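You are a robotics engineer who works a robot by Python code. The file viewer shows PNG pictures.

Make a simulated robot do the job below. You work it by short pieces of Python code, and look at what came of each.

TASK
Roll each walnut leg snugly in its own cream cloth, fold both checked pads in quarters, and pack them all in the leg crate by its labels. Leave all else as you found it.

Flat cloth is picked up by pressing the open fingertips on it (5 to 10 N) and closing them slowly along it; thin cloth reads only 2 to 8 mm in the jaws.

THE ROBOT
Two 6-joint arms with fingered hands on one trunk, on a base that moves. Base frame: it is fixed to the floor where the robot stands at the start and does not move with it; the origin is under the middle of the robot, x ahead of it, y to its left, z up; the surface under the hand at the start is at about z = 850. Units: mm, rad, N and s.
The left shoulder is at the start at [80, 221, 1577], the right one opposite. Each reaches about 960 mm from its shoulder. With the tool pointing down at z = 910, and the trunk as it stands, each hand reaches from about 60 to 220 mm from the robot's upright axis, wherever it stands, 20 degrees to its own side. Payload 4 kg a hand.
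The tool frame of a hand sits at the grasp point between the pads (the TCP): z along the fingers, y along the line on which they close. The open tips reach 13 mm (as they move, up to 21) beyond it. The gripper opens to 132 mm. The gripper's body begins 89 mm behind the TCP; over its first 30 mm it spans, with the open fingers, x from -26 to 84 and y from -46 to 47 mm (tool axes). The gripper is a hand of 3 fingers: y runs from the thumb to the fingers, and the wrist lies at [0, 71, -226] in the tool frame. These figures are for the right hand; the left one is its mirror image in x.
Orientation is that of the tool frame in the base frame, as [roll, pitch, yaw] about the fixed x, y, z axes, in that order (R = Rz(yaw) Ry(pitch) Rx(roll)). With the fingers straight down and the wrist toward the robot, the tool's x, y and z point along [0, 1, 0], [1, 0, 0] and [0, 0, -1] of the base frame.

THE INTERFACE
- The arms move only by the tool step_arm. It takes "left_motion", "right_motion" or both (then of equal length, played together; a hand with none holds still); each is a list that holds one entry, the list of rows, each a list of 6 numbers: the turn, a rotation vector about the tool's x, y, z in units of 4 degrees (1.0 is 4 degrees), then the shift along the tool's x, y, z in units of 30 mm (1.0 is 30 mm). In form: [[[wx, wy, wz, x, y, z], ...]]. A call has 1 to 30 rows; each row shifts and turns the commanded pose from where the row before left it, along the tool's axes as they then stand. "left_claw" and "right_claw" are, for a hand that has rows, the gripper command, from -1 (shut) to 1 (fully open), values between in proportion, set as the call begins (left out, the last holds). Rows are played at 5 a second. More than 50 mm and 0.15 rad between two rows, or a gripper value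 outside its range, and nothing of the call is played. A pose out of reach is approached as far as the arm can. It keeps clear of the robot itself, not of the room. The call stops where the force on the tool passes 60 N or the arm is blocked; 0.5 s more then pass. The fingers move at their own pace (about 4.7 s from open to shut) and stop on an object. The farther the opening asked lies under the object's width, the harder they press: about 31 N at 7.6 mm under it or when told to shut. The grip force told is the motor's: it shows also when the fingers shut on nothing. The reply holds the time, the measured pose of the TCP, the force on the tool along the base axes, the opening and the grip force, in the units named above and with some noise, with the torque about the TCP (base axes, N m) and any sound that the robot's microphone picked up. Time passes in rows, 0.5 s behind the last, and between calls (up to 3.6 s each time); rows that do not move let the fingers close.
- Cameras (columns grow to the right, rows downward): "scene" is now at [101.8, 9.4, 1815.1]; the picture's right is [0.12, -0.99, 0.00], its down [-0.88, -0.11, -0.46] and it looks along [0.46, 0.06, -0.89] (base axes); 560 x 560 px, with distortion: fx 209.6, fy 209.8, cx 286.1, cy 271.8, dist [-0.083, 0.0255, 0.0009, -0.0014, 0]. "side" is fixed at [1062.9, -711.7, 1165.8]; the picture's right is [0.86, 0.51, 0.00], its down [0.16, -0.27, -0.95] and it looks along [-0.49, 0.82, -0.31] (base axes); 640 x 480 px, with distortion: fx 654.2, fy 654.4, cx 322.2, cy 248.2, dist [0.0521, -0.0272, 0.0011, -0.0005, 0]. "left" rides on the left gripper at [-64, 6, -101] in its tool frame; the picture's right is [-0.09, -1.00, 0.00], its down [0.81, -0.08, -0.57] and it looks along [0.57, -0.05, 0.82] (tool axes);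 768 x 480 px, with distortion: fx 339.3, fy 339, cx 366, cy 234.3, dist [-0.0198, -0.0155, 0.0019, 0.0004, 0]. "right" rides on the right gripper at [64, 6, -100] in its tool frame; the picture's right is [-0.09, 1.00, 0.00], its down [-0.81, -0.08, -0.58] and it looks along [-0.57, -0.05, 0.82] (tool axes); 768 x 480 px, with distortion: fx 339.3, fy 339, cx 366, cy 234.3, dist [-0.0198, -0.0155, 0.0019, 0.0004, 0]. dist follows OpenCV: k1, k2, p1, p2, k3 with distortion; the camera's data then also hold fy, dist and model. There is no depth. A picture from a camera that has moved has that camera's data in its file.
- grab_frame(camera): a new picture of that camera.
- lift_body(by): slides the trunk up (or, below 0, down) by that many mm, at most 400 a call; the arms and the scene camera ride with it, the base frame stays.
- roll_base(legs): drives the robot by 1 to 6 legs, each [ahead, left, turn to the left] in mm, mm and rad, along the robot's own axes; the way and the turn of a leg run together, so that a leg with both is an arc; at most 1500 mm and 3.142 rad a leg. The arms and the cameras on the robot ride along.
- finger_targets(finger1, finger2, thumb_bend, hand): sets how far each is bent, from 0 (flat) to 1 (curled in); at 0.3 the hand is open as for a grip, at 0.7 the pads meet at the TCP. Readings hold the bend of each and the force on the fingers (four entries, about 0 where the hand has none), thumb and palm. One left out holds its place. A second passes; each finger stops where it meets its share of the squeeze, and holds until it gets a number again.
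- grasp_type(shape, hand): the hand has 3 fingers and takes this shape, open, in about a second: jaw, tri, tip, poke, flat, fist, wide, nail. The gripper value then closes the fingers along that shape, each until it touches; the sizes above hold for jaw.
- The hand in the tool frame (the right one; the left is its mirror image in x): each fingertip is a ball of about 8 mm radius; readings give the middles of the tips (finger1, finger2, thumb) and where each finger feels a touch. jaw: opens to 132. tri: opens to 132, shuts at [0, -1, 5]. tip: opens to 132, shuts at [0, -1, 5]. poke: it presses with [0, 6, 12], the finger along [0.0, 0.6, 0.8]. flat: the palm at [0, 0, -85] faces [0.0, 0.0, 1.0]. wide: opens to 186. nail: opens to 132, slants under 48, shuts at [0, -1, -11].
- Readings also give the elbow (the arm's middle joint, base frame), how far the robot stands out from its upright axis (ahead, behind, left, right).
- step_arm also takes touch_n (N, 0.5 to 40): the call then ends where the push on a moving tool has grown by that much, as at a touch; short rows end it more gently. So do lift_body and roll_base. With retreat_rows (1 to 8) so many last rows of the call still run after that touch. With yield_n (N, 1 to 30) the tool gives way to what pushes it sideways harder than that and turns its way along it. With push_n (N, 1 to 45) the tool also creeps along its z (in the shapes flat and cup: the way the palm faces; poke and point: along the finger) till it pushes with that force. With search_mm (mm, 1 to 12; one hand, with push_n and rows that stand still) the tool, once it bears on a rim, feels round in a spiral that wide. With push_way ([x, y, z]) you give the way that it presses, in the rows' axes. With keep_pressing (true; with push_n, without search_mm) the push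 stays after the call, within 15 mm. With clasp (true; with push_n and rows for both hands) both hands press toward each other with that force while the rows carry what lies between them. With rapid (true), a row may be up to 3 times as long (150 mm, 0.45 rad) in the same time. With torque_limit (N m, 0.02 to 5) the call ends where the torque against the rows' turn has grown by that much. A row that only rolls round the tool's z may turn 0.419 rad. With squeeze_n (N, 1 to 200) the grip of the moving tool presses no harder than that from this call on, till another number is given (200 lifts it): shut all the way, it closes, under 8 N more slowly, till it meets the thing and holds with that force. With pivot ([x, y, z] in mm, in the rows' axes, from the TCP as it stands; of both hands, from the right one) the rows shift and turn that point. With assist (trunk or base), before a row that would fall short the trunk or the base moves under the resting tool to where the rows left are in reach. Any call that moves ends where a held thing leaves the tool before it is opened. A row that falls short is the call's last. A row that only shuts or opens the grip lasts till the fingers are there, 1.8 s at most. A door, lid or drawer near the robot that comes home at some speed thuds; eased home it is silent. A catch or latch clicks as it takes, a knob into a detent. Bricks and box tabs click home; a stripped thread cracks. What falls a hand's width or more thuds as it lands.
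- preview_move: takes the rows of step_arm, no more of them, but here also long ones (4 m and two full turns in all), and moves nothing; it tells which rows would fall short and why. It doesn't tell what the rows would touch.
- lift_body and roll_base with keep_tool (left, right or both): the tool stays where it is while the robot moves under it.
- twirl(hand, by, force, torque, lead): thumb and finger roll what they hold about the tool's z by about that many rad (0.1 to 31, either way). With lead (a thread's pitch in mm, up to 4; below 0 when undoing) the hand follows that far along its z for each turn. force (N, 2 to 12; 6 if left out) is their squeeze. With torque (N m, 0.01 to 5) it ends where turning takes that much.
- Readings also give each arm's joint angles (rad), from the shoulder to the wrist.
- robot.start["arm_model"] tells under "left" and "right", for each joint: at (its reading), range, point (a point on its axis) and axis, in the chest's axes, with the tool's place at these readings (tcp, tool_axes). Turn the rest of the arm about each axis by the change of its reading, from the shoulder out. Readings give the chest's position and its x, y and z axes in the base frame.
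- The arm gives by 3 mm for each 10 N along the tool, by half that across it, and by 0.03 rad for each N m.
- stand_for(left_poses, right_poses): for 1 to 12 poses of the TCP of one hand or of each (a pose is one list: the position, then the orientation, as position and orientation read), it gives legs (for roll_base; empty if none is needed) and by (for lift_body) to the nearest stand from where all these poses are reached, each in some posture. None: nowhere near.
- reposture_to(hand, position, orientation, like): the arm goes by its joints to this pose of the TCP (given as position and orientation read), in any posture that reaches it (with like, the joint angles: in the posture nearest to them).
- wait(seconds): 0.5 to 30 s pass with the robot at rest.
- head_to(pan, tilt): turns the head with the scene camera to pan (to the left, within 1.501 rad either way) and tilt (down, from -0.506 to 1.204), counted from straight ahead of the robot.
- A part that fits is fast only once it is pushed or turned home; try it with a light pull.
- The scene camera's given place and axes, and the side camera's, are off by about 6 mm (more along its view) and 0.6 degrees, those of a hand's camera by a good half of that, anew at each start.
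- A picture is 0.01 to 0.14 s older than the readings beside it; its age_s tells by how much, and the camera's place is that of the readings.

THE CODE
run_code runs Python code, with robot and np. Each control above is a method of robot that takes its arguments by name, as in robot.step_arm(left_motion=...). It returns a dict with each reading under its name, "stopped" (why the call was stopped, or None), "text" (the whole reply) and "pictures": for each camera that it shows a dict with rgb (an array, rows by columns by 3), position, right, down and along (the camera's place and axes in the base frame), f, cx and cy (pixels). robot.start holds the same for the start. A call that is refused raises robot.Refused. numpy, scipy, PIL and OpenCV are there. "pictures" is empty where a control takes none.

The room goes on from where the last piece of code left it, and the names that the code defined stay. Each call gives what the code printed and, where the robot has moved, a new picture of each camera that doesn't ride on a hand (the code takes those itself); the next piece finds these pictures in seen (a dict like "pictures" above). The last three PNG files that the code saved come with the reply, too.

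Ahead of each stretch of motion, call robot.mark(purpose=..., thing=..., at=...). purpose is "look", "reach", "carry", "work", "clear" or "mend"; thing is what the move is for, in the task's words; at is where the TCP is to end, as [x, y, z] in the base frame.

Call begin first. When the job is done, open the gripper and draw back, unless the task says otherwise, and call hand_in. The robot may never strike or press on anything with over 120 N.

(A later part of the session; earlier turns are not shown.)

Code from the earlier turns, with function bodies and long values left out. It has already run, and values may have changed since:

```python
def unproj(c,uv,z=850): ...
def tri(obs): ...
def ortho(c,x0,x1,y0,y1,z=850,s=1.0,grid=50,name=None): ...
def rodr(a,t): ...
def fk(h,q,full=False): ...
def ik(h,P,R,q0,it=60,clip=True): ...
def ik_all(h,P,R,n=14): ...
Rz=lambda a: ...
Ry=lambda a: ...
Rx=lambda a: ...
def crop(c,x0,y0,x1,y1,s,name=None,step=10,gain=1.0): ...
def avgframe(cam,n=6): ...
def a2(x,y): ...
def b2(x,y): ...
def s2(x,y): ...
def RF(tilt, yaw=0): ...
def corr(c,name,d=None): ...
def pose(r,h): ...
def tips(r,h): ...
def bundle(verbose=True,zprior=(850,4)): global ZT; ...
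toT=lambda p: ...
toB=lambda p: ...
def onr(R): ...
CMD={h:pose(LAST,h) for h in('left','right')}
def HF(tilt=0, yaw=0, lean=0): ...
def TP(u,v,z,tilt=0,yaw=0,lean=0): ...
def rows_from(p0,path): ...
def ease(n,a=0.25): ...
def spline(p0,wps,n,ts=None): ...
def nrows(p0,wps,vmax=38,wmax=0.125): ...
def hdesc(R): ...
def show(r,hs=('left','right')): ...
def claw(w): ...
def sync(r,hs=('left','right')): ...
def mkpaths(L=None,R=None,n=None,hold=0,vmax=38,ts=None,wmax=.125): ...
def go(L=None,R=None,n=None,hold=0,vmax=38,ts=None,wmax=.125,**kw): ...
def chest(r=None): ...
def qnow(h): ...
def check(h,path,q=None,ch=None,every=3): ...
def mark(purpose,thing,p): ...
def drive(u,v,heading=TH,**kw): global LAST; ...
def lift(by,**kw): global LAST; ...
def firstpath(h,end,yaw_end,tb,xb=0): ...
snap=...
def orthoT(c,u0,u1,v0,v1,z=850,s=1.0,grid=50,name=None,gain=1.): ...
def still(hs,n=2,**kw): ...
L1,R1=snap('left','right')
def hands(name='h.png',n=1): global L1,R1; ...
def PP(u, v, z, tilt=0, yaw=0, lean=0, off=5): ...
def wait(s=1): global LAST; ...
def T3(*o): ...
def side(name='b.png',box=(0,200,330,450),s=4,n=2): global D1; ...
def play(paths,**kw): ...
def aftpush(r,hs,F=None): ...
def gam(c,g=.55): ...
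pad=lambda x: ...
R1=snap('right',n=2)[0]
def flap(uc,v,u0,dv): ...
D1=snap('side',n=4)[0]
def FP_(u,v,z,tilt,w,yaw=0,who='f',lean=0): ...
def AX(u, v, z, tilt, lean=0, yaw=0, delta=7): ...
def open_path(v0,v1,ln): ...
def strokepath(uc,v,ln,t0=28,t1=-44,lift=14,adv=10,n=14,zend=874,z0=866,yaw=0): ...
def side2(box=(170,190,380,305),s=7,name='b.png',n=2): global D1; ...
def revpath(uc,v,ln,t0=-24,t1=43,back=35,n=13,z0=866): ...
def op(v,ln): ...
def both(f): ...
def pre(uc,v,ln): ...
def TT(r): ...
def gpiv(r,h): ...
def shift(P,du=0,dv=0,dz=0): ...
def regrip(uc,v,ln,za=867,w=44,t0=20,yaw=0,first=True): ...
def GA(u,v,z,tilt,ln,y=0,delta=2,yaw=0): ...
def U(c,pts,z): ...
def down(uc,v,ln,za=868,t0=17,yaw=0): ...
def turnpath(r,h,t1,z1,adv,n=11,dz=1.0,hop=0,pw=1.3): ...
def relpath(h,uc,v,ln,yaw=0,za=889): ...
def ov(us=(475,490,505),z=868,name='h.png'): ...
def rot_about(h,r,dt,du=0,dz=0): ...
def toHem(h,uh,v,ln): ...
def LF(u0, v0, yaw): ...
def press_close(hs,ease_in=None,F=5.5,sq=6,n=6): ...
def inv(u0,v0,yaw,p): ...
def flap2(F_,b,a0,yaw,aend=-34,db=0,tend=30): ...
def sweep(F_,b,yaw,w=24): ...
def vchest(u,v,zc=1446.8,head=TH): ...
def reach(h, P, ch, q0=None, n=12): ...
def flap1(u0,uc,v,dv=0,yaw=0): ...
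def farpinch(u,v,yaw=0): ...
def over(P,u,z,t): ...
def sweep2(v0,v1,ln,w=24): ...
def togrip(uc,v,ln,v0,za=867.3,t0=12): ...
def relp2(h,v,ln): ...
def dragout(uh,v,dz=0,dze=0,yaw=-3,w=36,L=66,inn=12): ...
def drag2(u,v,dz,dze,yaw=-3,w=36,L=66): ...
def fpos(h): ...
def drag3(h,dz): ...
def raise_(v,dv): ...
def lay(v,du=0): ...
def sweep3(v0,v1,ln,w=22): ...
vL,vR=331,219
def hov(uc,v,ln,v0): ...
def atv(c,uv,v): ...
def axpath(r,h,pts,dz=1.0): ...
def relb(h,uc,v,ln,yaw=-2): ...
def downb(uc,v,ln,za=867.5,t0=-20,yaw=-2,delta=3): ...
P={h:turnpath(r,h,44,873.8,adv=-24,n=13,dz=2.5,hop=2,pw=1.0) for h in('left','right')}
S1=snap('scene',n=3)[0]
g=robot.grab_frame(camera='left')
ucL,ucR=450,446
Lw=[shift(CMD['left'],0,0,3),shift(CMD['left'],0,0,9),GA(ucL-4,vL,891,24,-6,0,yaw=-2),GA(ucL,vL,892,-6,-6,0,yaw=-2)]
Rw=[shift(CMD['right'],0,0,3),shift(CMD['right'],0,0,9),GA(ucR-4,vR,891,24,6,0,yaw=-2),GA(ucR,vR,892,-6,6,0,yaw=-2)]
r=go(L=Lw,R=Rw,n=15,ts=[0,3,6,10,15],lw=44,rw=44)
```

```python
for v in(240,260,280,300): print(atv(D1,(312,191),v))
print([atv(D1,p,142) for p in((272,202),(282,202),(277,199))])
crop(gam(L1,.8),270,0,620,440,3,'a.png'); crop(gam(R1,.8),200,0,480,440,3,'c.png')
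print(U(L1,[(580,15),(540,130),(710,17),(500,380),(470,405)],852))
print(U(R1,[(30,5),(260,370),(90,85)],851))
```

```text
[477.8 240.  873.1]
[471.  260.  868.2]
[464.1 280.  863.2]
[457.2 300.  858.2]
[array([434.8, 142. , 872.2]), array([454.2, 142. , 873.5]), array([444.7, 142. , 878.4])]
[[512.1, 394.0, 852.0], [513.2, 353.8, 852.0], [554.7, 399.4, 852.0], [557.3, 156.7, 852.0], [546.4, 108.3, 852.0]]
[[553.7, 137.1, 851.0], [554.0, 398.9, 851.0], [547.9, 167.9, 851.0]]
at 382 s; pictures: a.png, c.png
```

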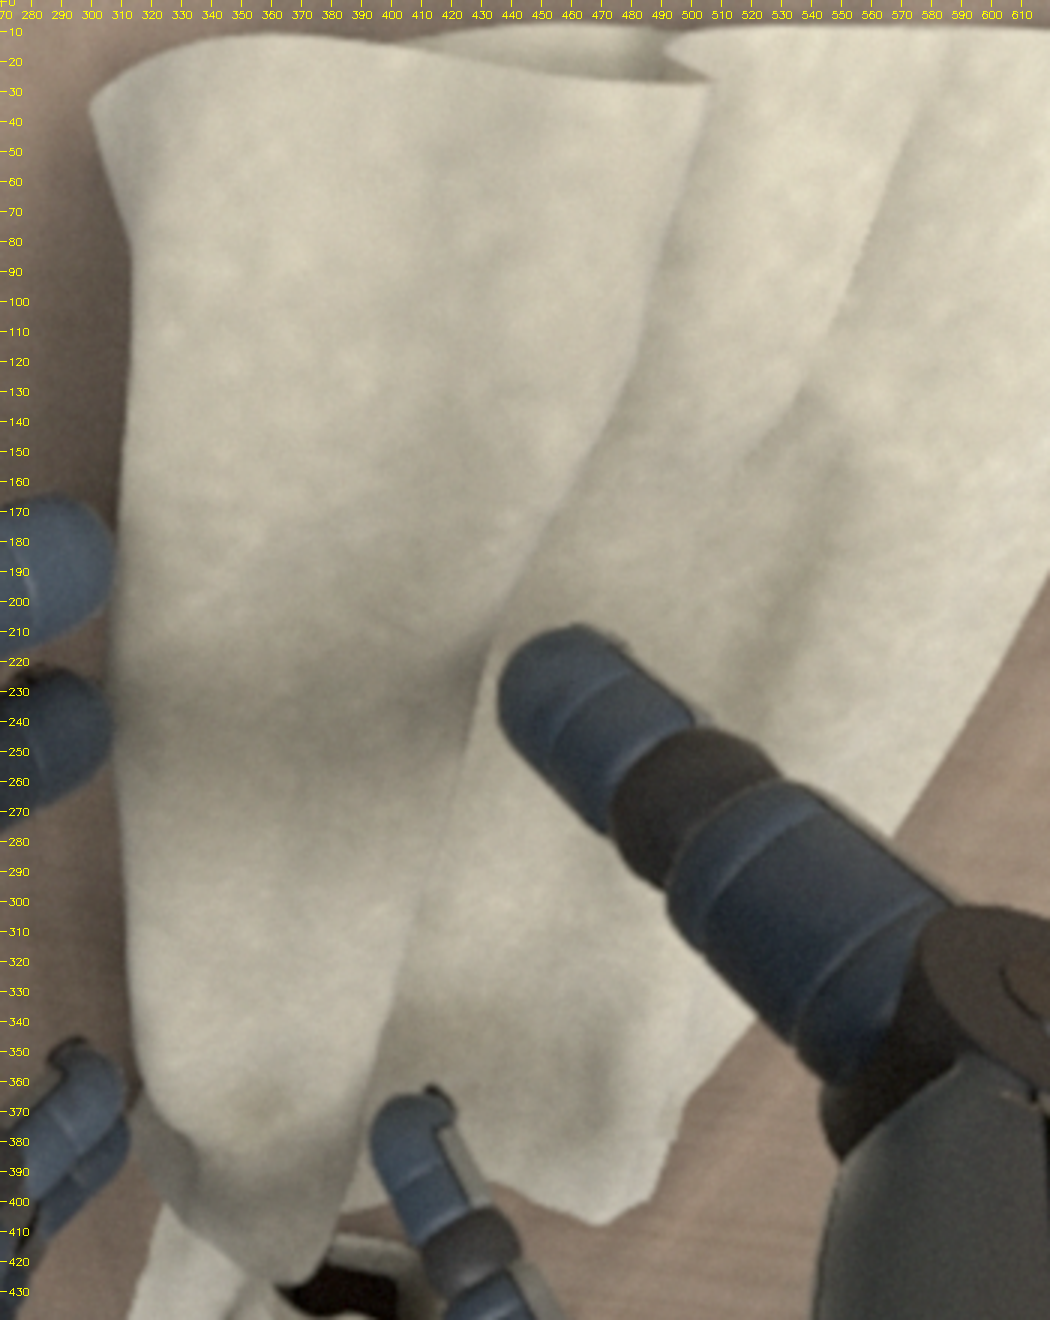

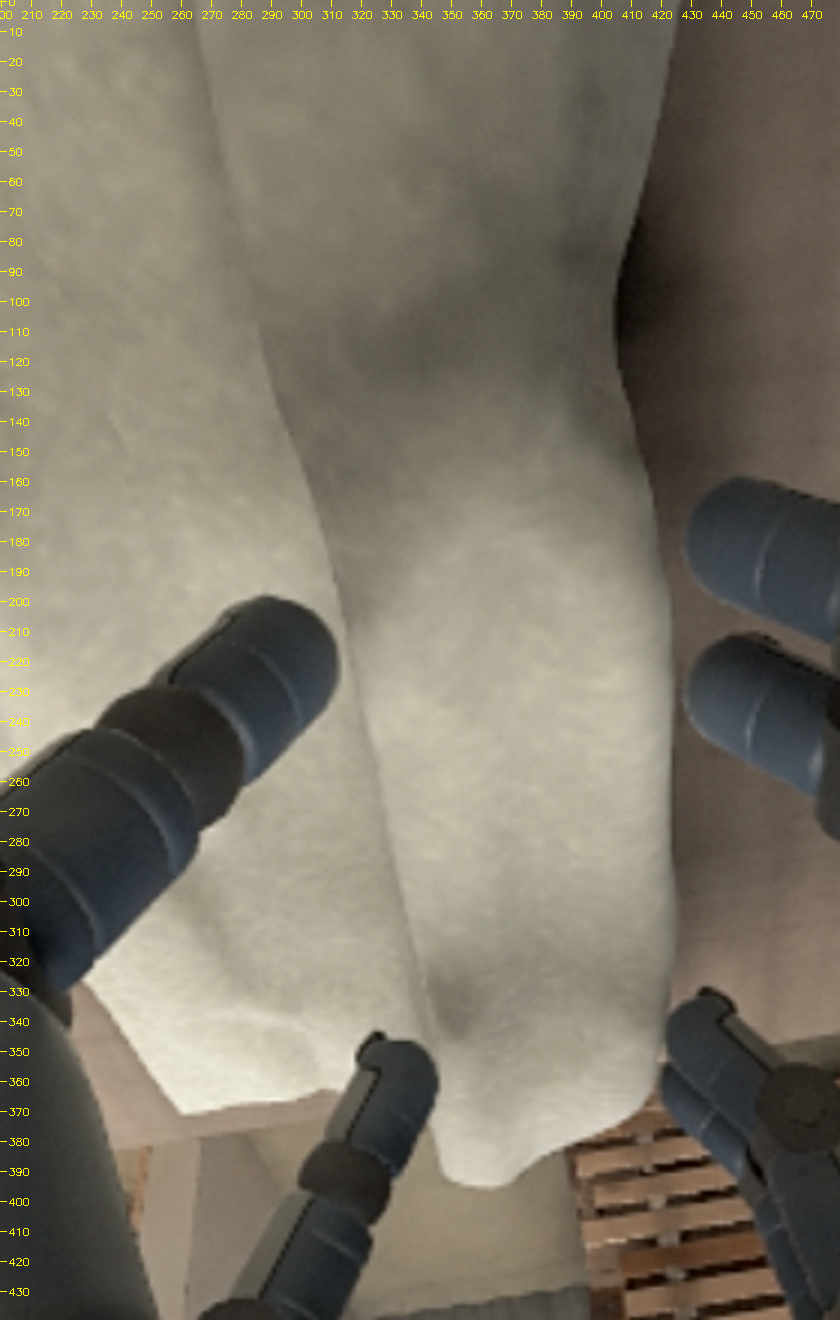

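```python
ucL,ucR=454,449.5
def downc(uc,v,ln,za=866.3,t0=-19,yaw=-2.5,delta=1.7,y=-3): return [GA(uc+1,v,za+14,-14,ln,-1,yaw=yaw),GA(uc,v,za,t0,ln,y,delta=delta,yaw=yaw)]
Lw=downc(ucL,vL,-6); Rw=downc(ucR,vR,6)
mark('reach','walnut leg in its cream cloth',Rw[-1])
r=go(L=Lw,R=Rw,n=7,hold=1,lw=42,rw=42); show(r); TT(r)
hands(n=2); ov((437,452,467),866); side2((240,150,380,230),10,'b.png',n=3)
```

```text
t 384.4 stopped None
  left [453.9 331.2 874.3] tilt,yaw,lean [-18.8  -2.5  -6.2] err [ 0.5 -0.6  0.7] F [ 1.6 -0.6  3.3] w 42.1 g 0.0 ff [0.0, 0.0, 0.0, 0.0, 1.6, 0.0]
  right [449.4 220.2 874.4] tilt,yaw,lean [-18.8  -2.5   6. ] err [0.6 1.9 0.8] F [ 0.9 -0.4  4.3] w 42.1 g 0.0 ff [0.0, 0.0, 0.0, 0.0, 0.2, 0.1]
   ['left_touch: [-, -, [-4.3, -31.7, 13.9]]', "left joints allow a turn about the tool's z of: [0.175, -1.222]", "right joints allow a turn about the tool's z of: [1.047, -0.349]"]
t 384.4 stopped None
  left [453.9 331.2 874.3] tilt,yaw,lean [-18.8  -2.5  -6.2] err [ 0.5 -0.6  0.7] F [ 1.6 -0.6  3.3] w 42.1 g 0.0 ff [0.0, 0.0, 0.0, 0.0, 1.6, 0.0]
  right [449.4 220.2 874.4] tilt,yaw,lean [-18.8  -2.5   6. ] err [0.6 1.9 0.8] F [ 0.9 -0.4  4.3] w 42.1 g 0.0 ff [0.0, 0.0, 0.0, 0.0, 0.2, 0.1]
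   ['left_touch: [-, -, [-4.3, -31.7, 13.9]]', "left joints allow a turn about the tool's z of: [0.175, -1.222]", "right joints allow a turn about the tool's z of: [1.047, -0.349]"]
   tips left [[425.1, 345.0, 877.5], [424.6, 321.0, 881.0], [481.5, 329.5, 860.3]] gap 59.8
   tips right [[419.5, 209.1, 877.2], [419.9, 233.0, 880.5], [475.7, 220.5, 861.0]] gap 58.8
at 384 s; pictures: scene, side, h.png, b.png
```

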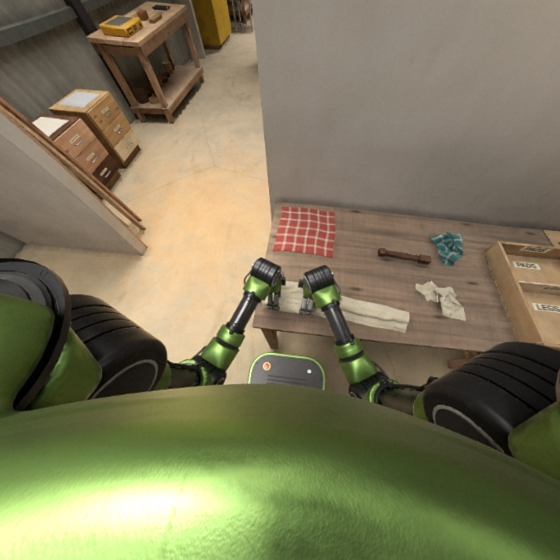

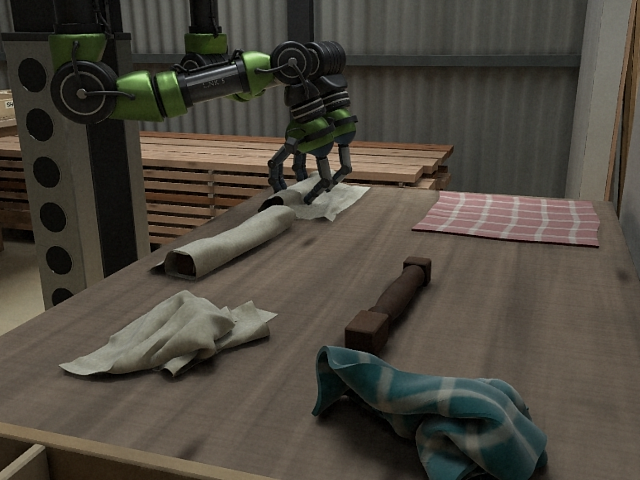

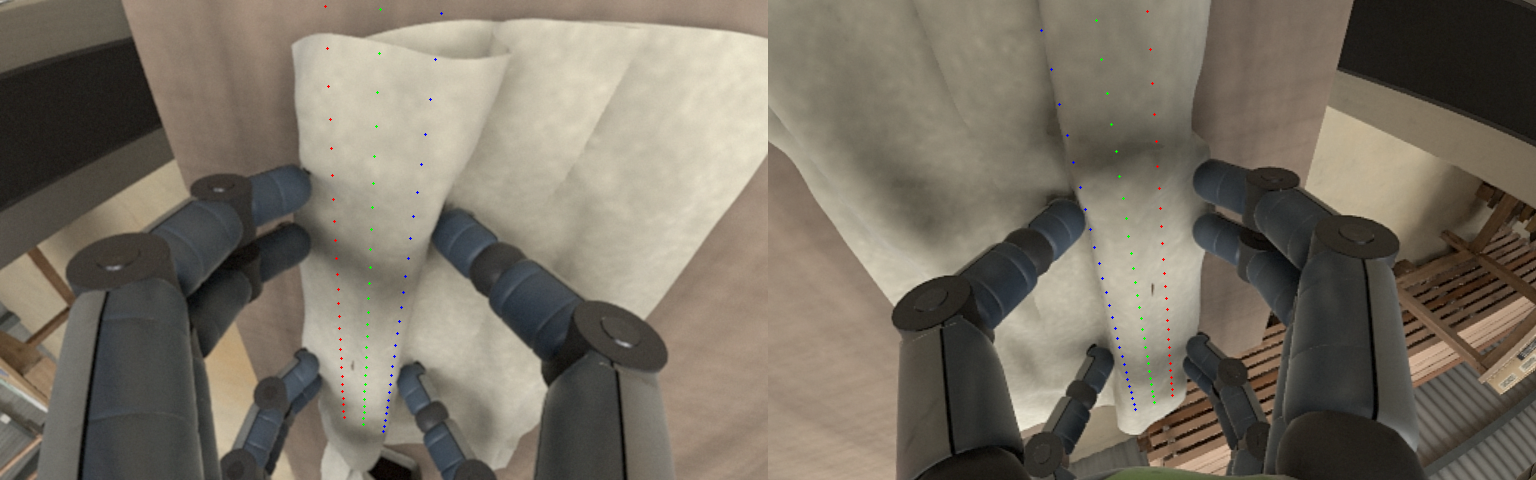

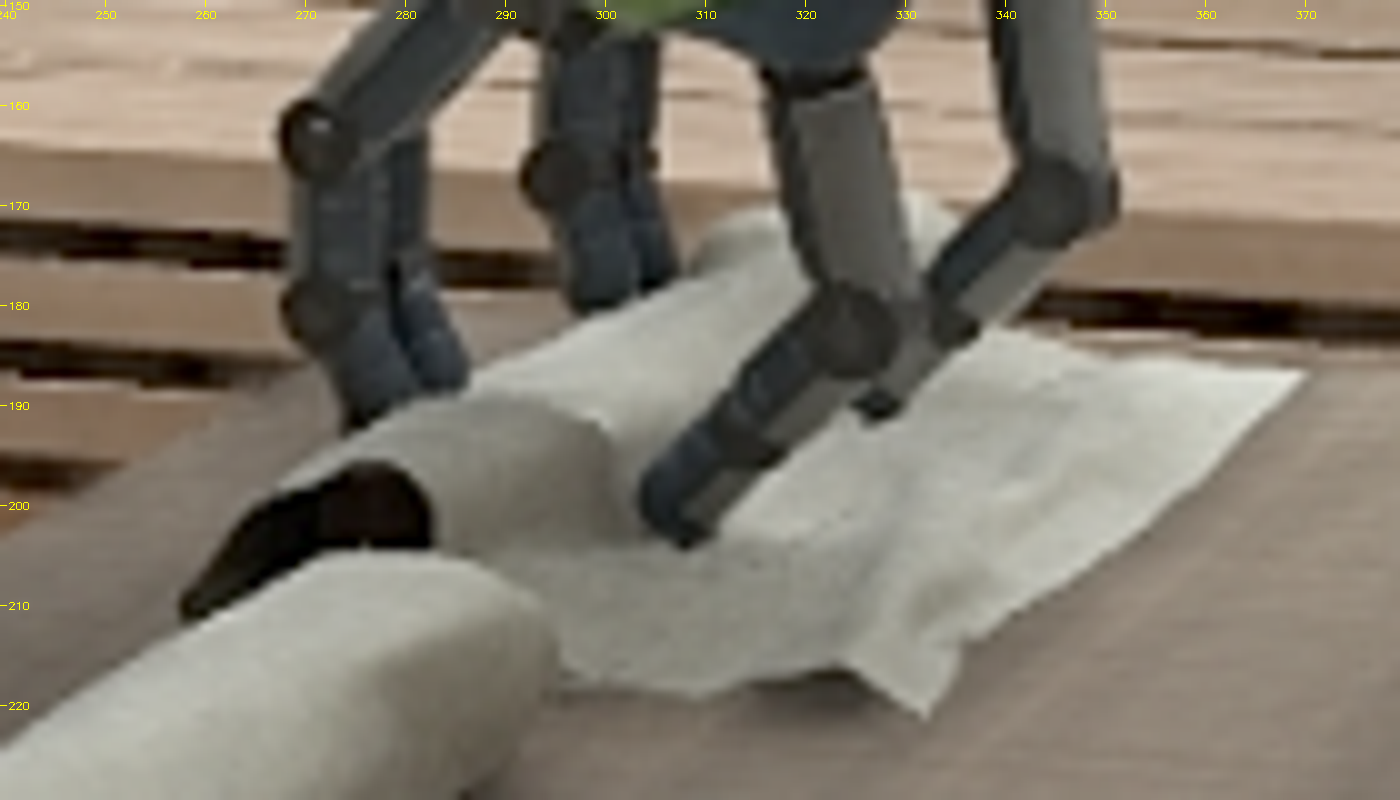

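```python
print(T3((L1,(353,366)),(R1,(385,289))))
P={h:[shift(CMD[h],0,0,0.6)]*6 for h in('left','right')}
r=play(P,lw=0,rw=0,squeeze_n=13); show(r); TT(r)
hands(n=2); ov((440,455,470),866); side2((240,150,380,230),10,'b.png',n=3)
```

```text
(array([449.5, 252.6, 882.3]), array([0.8, 0.8]))
t 387.6 stopped None
  left [453.8 331.2 874.2] tilt,yaw,lean [-18.9  -2.5  -6.1] err [ 0.4 -0.5  0. ] F [ 1.  -0.3  1.6] w 24.7 g 12.8 ff [1.2, 1.7, 0.0, 0.1, 0.7, 0.0]
  right [448.4 219.9 874.4] tilt,yaw,lean [-18.9  -2.5   5.8] err [-0.4  1.6  0.2] F [-1.1 -0.8  1.4] w 27.0 g 13.3 ff [0.1, 0.2, 0.0, 0.1, 2.0, 0.0]
   ['left_mean force: [1.0, -0.02, 1.75]', 'left_touch: [[-12.4, 13.2, 5.5], [11.8, 12.4, 7.8], [1.0, -15.6, 7.4]]', 'right_mean force: [-0.85, -0.88, 1.36]', 'right_touch: [-, -, [-0.2, -19.0, 5.5]]', "left joints allow a turn about the tool's z of: [0.175, -1.222]", "right joints allow a turn about the tool's z of: [1.047, -0.349]"]
t 387.6 stopped None
  left [453.8 331.2 874.2] tilt,yaw,lean [-18.9  -2.5  -6.1] err [ 0.4 -0.5  0. ] F [ 1.  -0.3  1.6] w 24.7 g 12.8 ff [1.2, 1.7, 0.0, 0.1, 0.7, 0.0]
  right [448.4 219.9 874.4] tilt,yaw,lean [-18.9  -2.5   5.8] err [-0.4  1.6  0.2] F [-1.1 -0.8  1.4] w 27.0 g 13.3 ff [0.1, 0.2, 0.0, 0.1, 2.0, 0.0]
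   ['left_mean force: [1.0, -0.02, 1.75]', 'left_touch: [[-12.4, 13.2, 5.5], [11.8, 12.4, 7.8], [1.0, -15.6, 7.4]]', 'right_mean force: [-0.85, -0.88, 1.36]', 'right_touch: [-, -, [-0.2, -19.0, 5.5]]', "left joints allow a turn about the tool's z of: [0.175, -1.222]", "right joints allow a turn about the tool's z of: [1.047, -0.349]"]
   tips left [[433.0, 344.4, 873.8], [433.7, 320.2, 875.5], [476.0, 328.1, 862.2]] gap 44.7
   tips right [[426.6, 209.4, 874.2], [428.5, 232.4, 875.9], [471.4, 220.5, 862.6]] gap 45.5
at 388 s; pictures: scene, side, h.png, b.png
```

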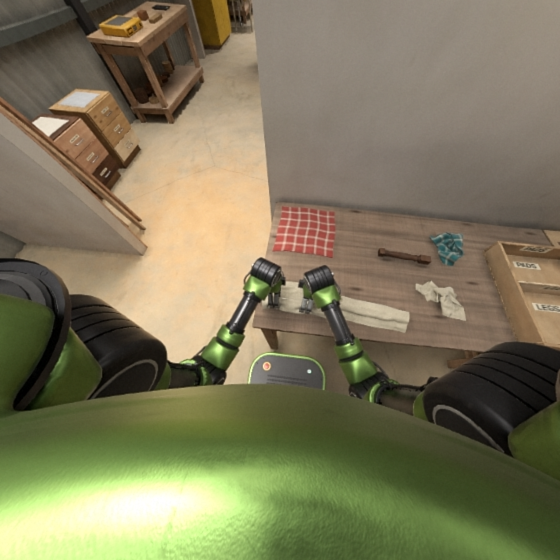

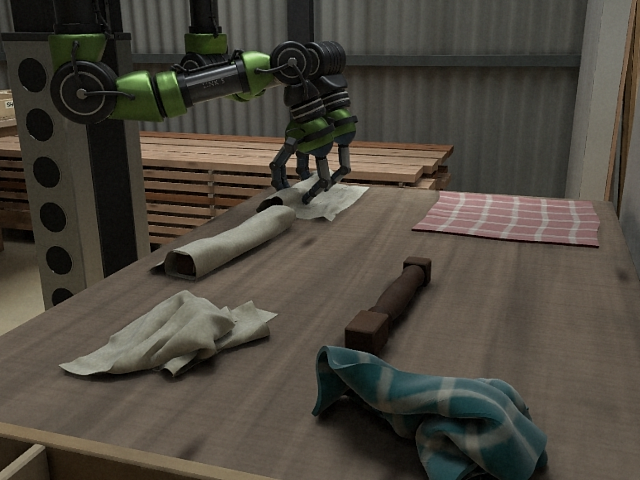

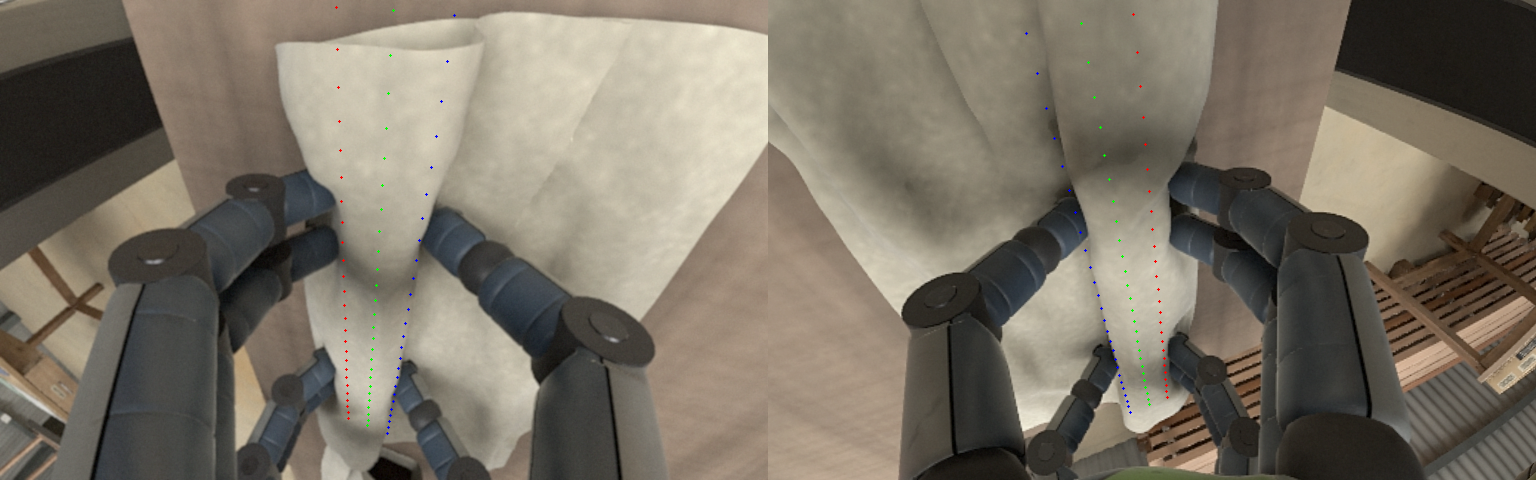

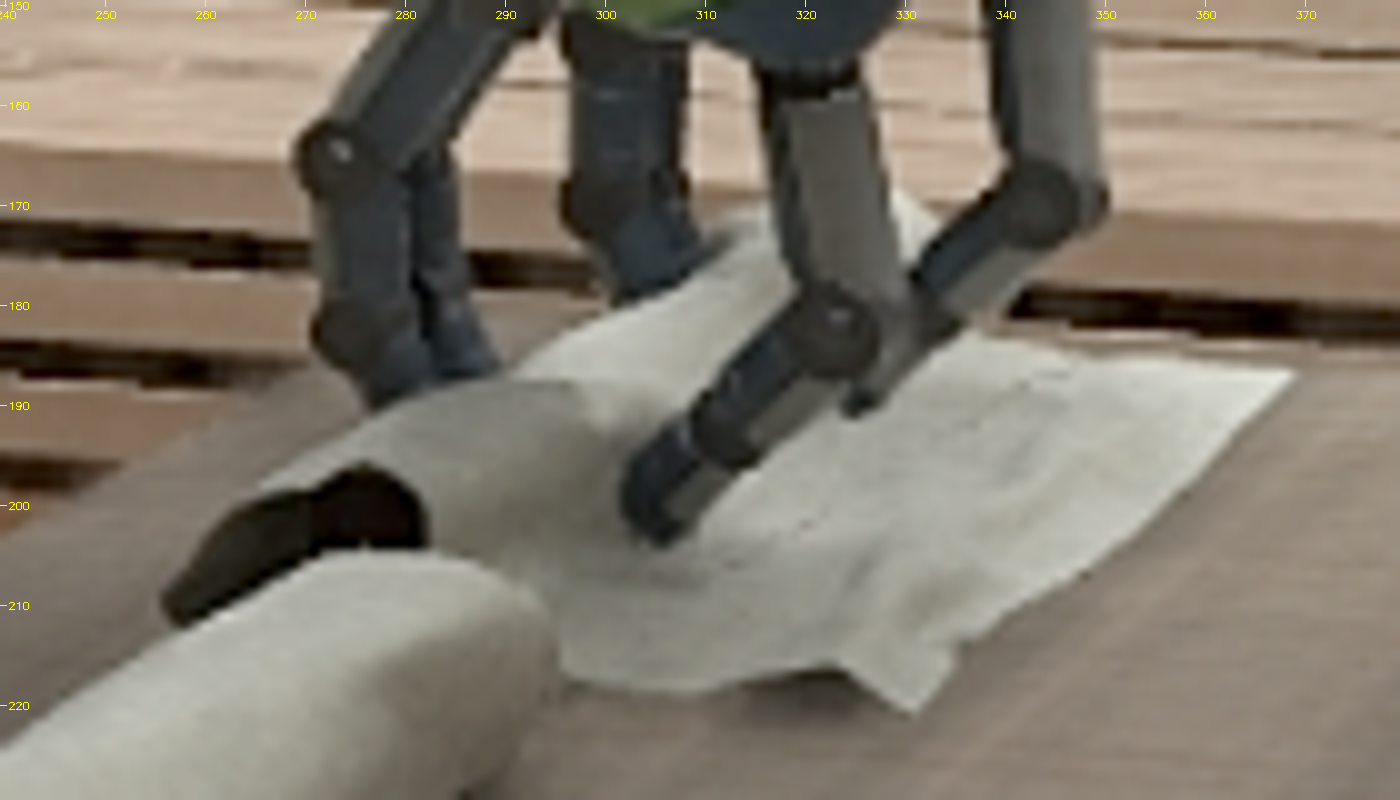

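```python
P={h:turnpath(r,h,43,873.0,adv=-22,n=14,dz=1.2,hop=0.3,pw=1.0) for h in('left','right')}
mark('work','walnut leg in its cream cloth',P['right'][-1])
r=play({h:p+[p[-1]] for h,p in P.items()}); show(r); TT(r)
hands(n=2); side2((230,150,370,230),10,'b.png',n=3)
```

```text
left axis [453.9 331.  867.2] -> [431.9 331.  873. ]
right axis [449.4 218.9 867.4] -> [427.4 218.9 873. ]
t 390.9 stopped None
  left [423.5 330.9 877.1] tilt,yaw,lean [43.4 -2.9 -6. ] err [-2.  -0.7  1.3] F [-1.5  1.4  0.6] w 24.4 g 12.8 ff [1.3, 1.5, 0.0, 0.0, 1.0, 0.0]
  right [419.6 221.1 877.6] tilt,yaw,lean [43.4 -2.   5.8] err [-1.6  2.1  1.9] F [-0.3 -2.2  6.3] w 27.0 g 12.6 ff [0.2, 0.2, 0.0, 0.1, 0.6, 0.1]
   ['left_touch: [[-11.1, 11.4, 8.0], [11.4, 11.9, 7.6], [-1.6, -16.7, 6.5]]', 'right_touch: [-, -, [0.6, -17.7, 7.3]]', "left joints allow a turn about the tool's z of: [2.618, -6.283]", "right joints allow a turn about the tool's z of: [4.712, -1.047]"]
t 390.9 stopped None
  left [423.5 330.9 877.1] tilt,yaw,lean [43.4 -2.9 -6. ] err [-2.  -0.7  1.3] F [-1.5  1.4  0.6] w 24.4 g 12.8 ff [1.3, 1.5, 0.0, 0.0, 1.0, 0.0]
  right [419.6 221.1 877.6] tilt,yaw,lean [43.4 -2.   5.8] err [-1.6  2.1  1.9] F [-0.3 -2.2  6.3] w 27.0 g 12.6 ff [0.2, 0.2, 0.0, 0.1, 0.6, 0.1]
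   ['left_touch: [[-11.1, 11.4, 8.0], [11.4, 11.9, 7.6], [-1.6, -16.7, 6.5]]', 'right_touch: [-, -, [0.6, -17.7, 7.3]]', "left joints allow a turn about the tool's z of: [2.618, -6.283]", "right joints allow a turn about the tool's z of: [4.712, -1.047]"]
   tips left [[415.1, 340.4, 859.2], [413.6, 317.7, 861.1], [444.7, 330.4, 891.2]] gap 43.4
   tips right [[410.2, 211.3, 860.8], [409.8, 234.7, 862.6], [440.8, 219.2, 892.2]] gap 43.5
at 391 s; pictures: scene, side, h.png, b.png
```

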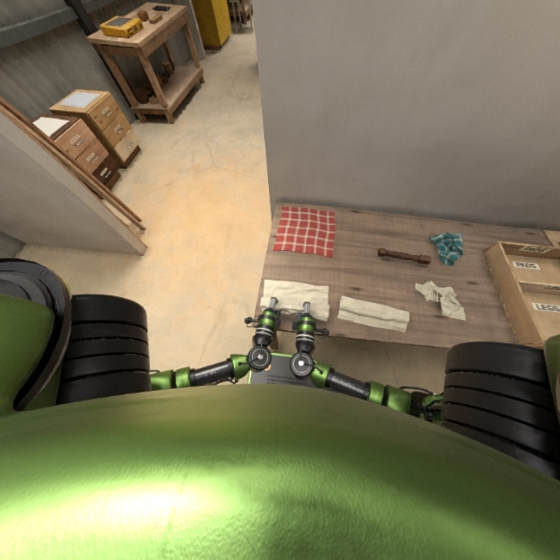

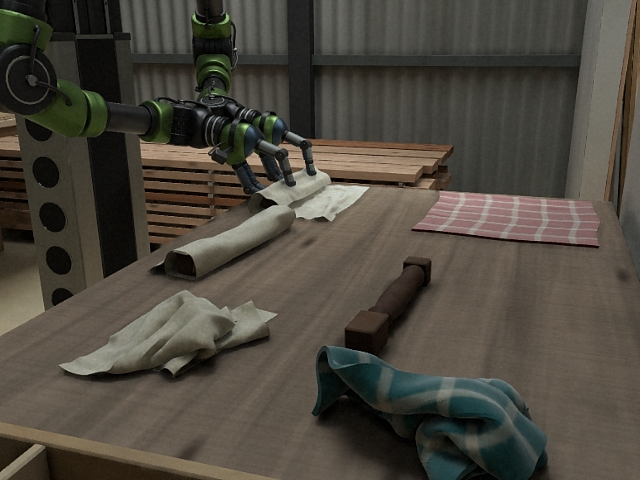

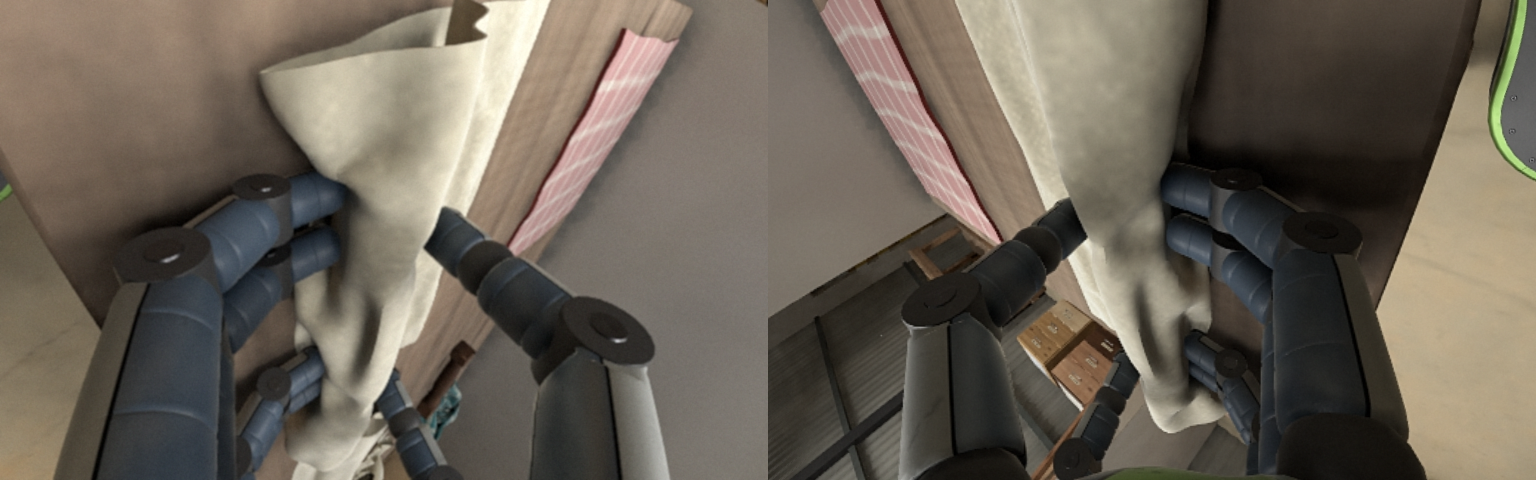

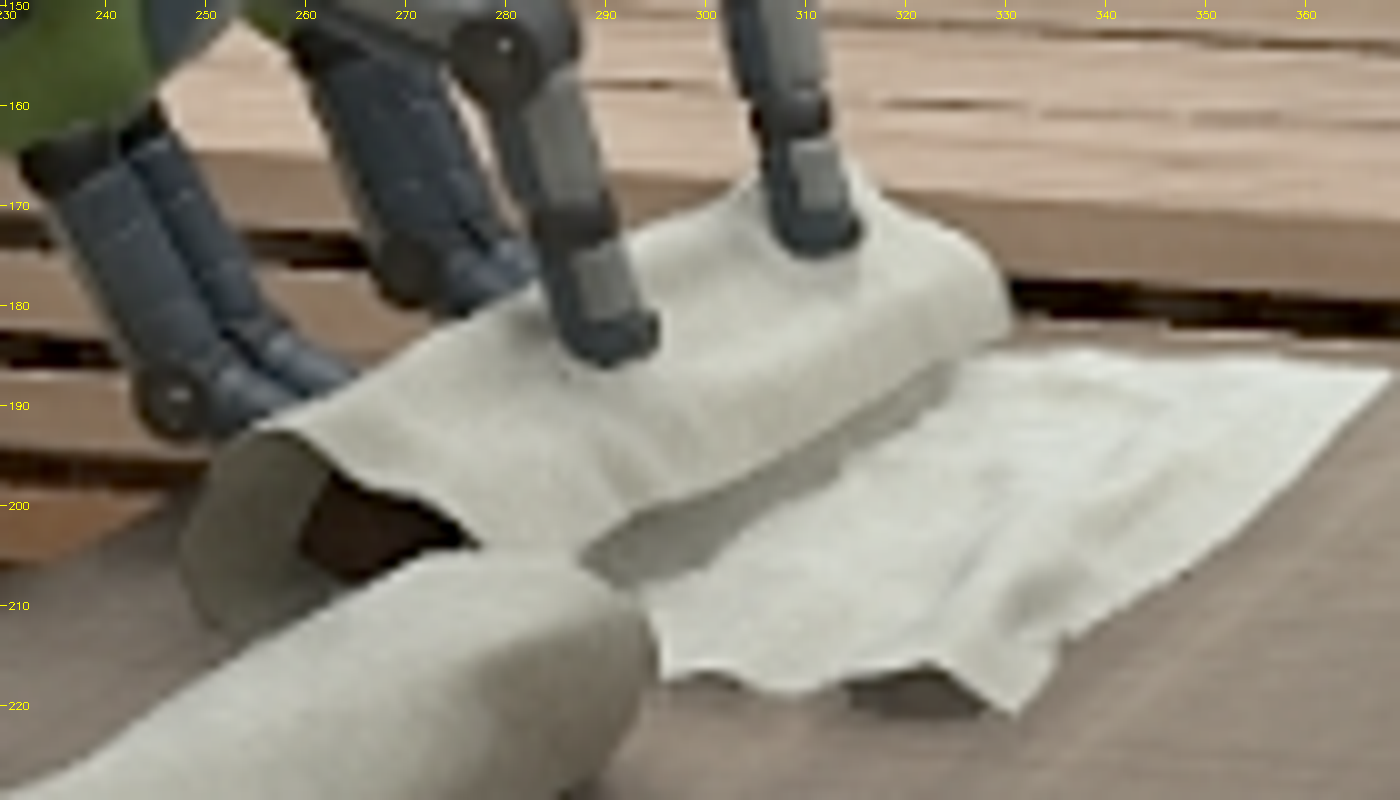

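```python
W={h:[shift(CMD[h],-6,0,9),shift(CMD[h],-15,0,12),shift(CMD[h],-23,0,6),shift(CMD[h],-27,0,0.2)] for h in('left','right')}
mark('work','walnut leg in its cream cloth',W['right'][-1])
r=go(L=W['left'],R=W['right'],n=9,hold=1); show(r); TT(r)
hands(n=2); side2((220,150,360,230),10,'b.png',n=3)
print(U(D1,[(331,221),(368,187)],851))
```

```text
t 393.6 stopped None
  left [398.1 330.7 876.5] tilt,yaw,lean [43.4 -2.6 -6.1] err [-0.4 -0.9  0.5] F [-0.9 -0.1 -2.6] w 5.5 g 13.1 ff [0.1, 0.0, 0.0, 0.0, 0.0, 0.0]
  right [393.8 220.9 876.2] tilt,yaw,lean [43.2 -2.2  6. ] err [-0.4  1.9  0.3] F [ 0.  -0.7  2.3] w 5.7 g 12.7 ff [0.1, 0.0, 0.0, 0.0, 0.0, 0.0]
   ["left joints allow a turn about the tool's z of: [1.047, -5.061]", "right joints allow a turn about the tool's z of: [4.538, -1.222]"]
t 393.6 stopped None
  left [398.1 330.7 876.5] tilt,yaw,lean [43.4 -2.6 -6.1] err [-0.4 -0.9  0.5] F [-0.9 -0.1 -2.6] w 5.5 g 13.1 ff [0.1, 0.0, 0.0, 0.0, 0.0, 0.0]
  right [393.8 220.9 876.2] tilt,yaw,lean [43.2 -2.2  6. ] err [-0.4  1.9  0.3] F [ 0.  -0.7  2.3] w 5.7 g 12.7 ff [0.1, 0.0, 0.0, 0.0, 0.0, 0.0]
   ["left joints allow a turn about the tool's z of: [1.047, -5.061]", "right joints allow a turn about the tool's z of: [4.538, -1.222]"]
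   tips left [[397.0, 342.0, 870.0], [397.6, 318.4, 873.5], [403.5, 330.9, 880.4]] gap 10.4
   tips right [[393.0, 209.6, 871.3], [394.8, 233.4, 872.7], [401.9, 220.0, 880.8]] gap 11.9
[[552.4, 122.8, 851.0], [549.6, 396.1, 851.0]]
at 394 s; pictures: scene, side, h.png, b.png
```

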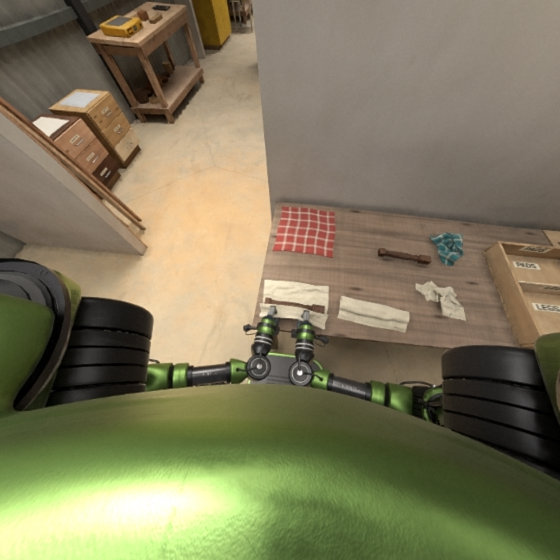

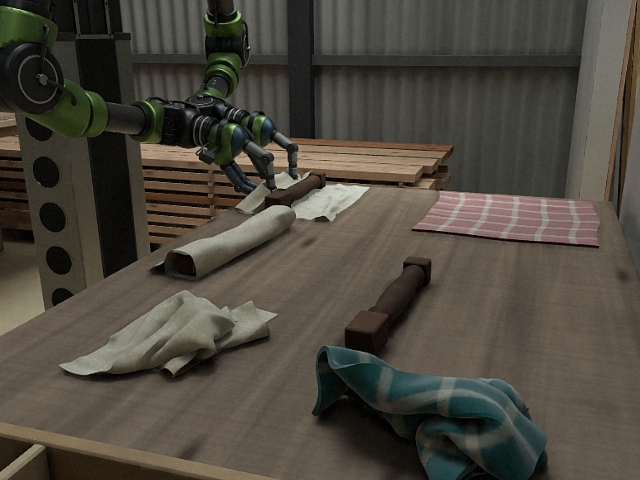

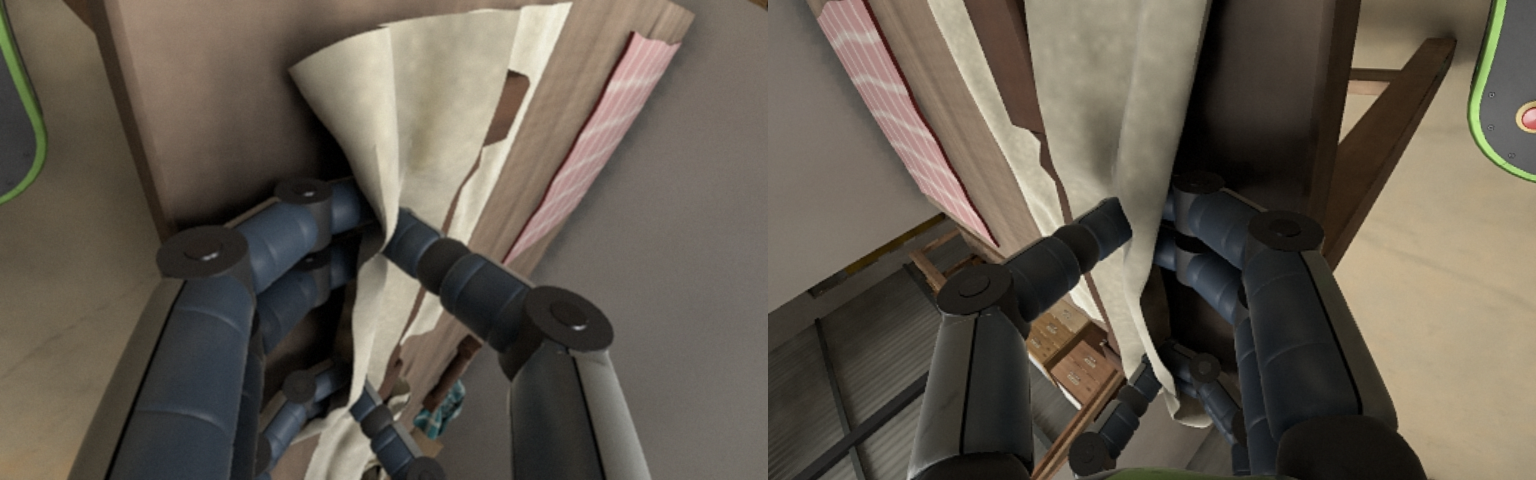

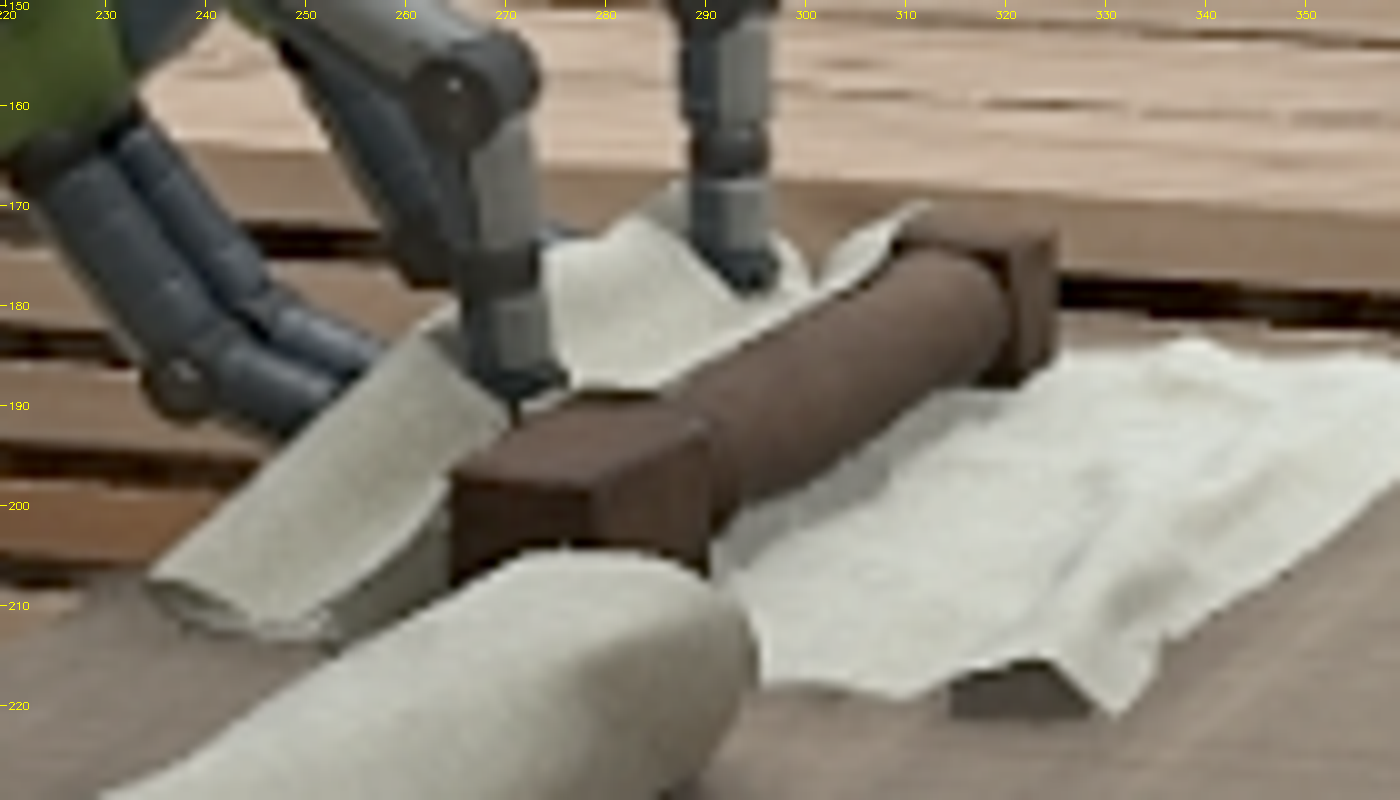

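```python
S1=snap('scene',n=4)[0]
orthoT(S1,330,600,70,440,865,3.5,25,'o.png',1.0)
print([atv(D1,p,142) for p in((265,196),(278.5,198.5))])
print([atv(D1,p,382) for p in((325,172.5),(325,186))])
crop(gam(L1,.8),270,0,620,440,3,'a.png'); crop(gam(R1,.8),160,0,500,440,3,'c.png')
```

```text
[array([421.6, 142. , 882.4]), array([447.7, 142. , 879.6])]
[array([458.7, 382. , 880. ]), array([458.5, 382. , 850.7])]
at 394 s; pictures: o.png, a.png, c.png
```

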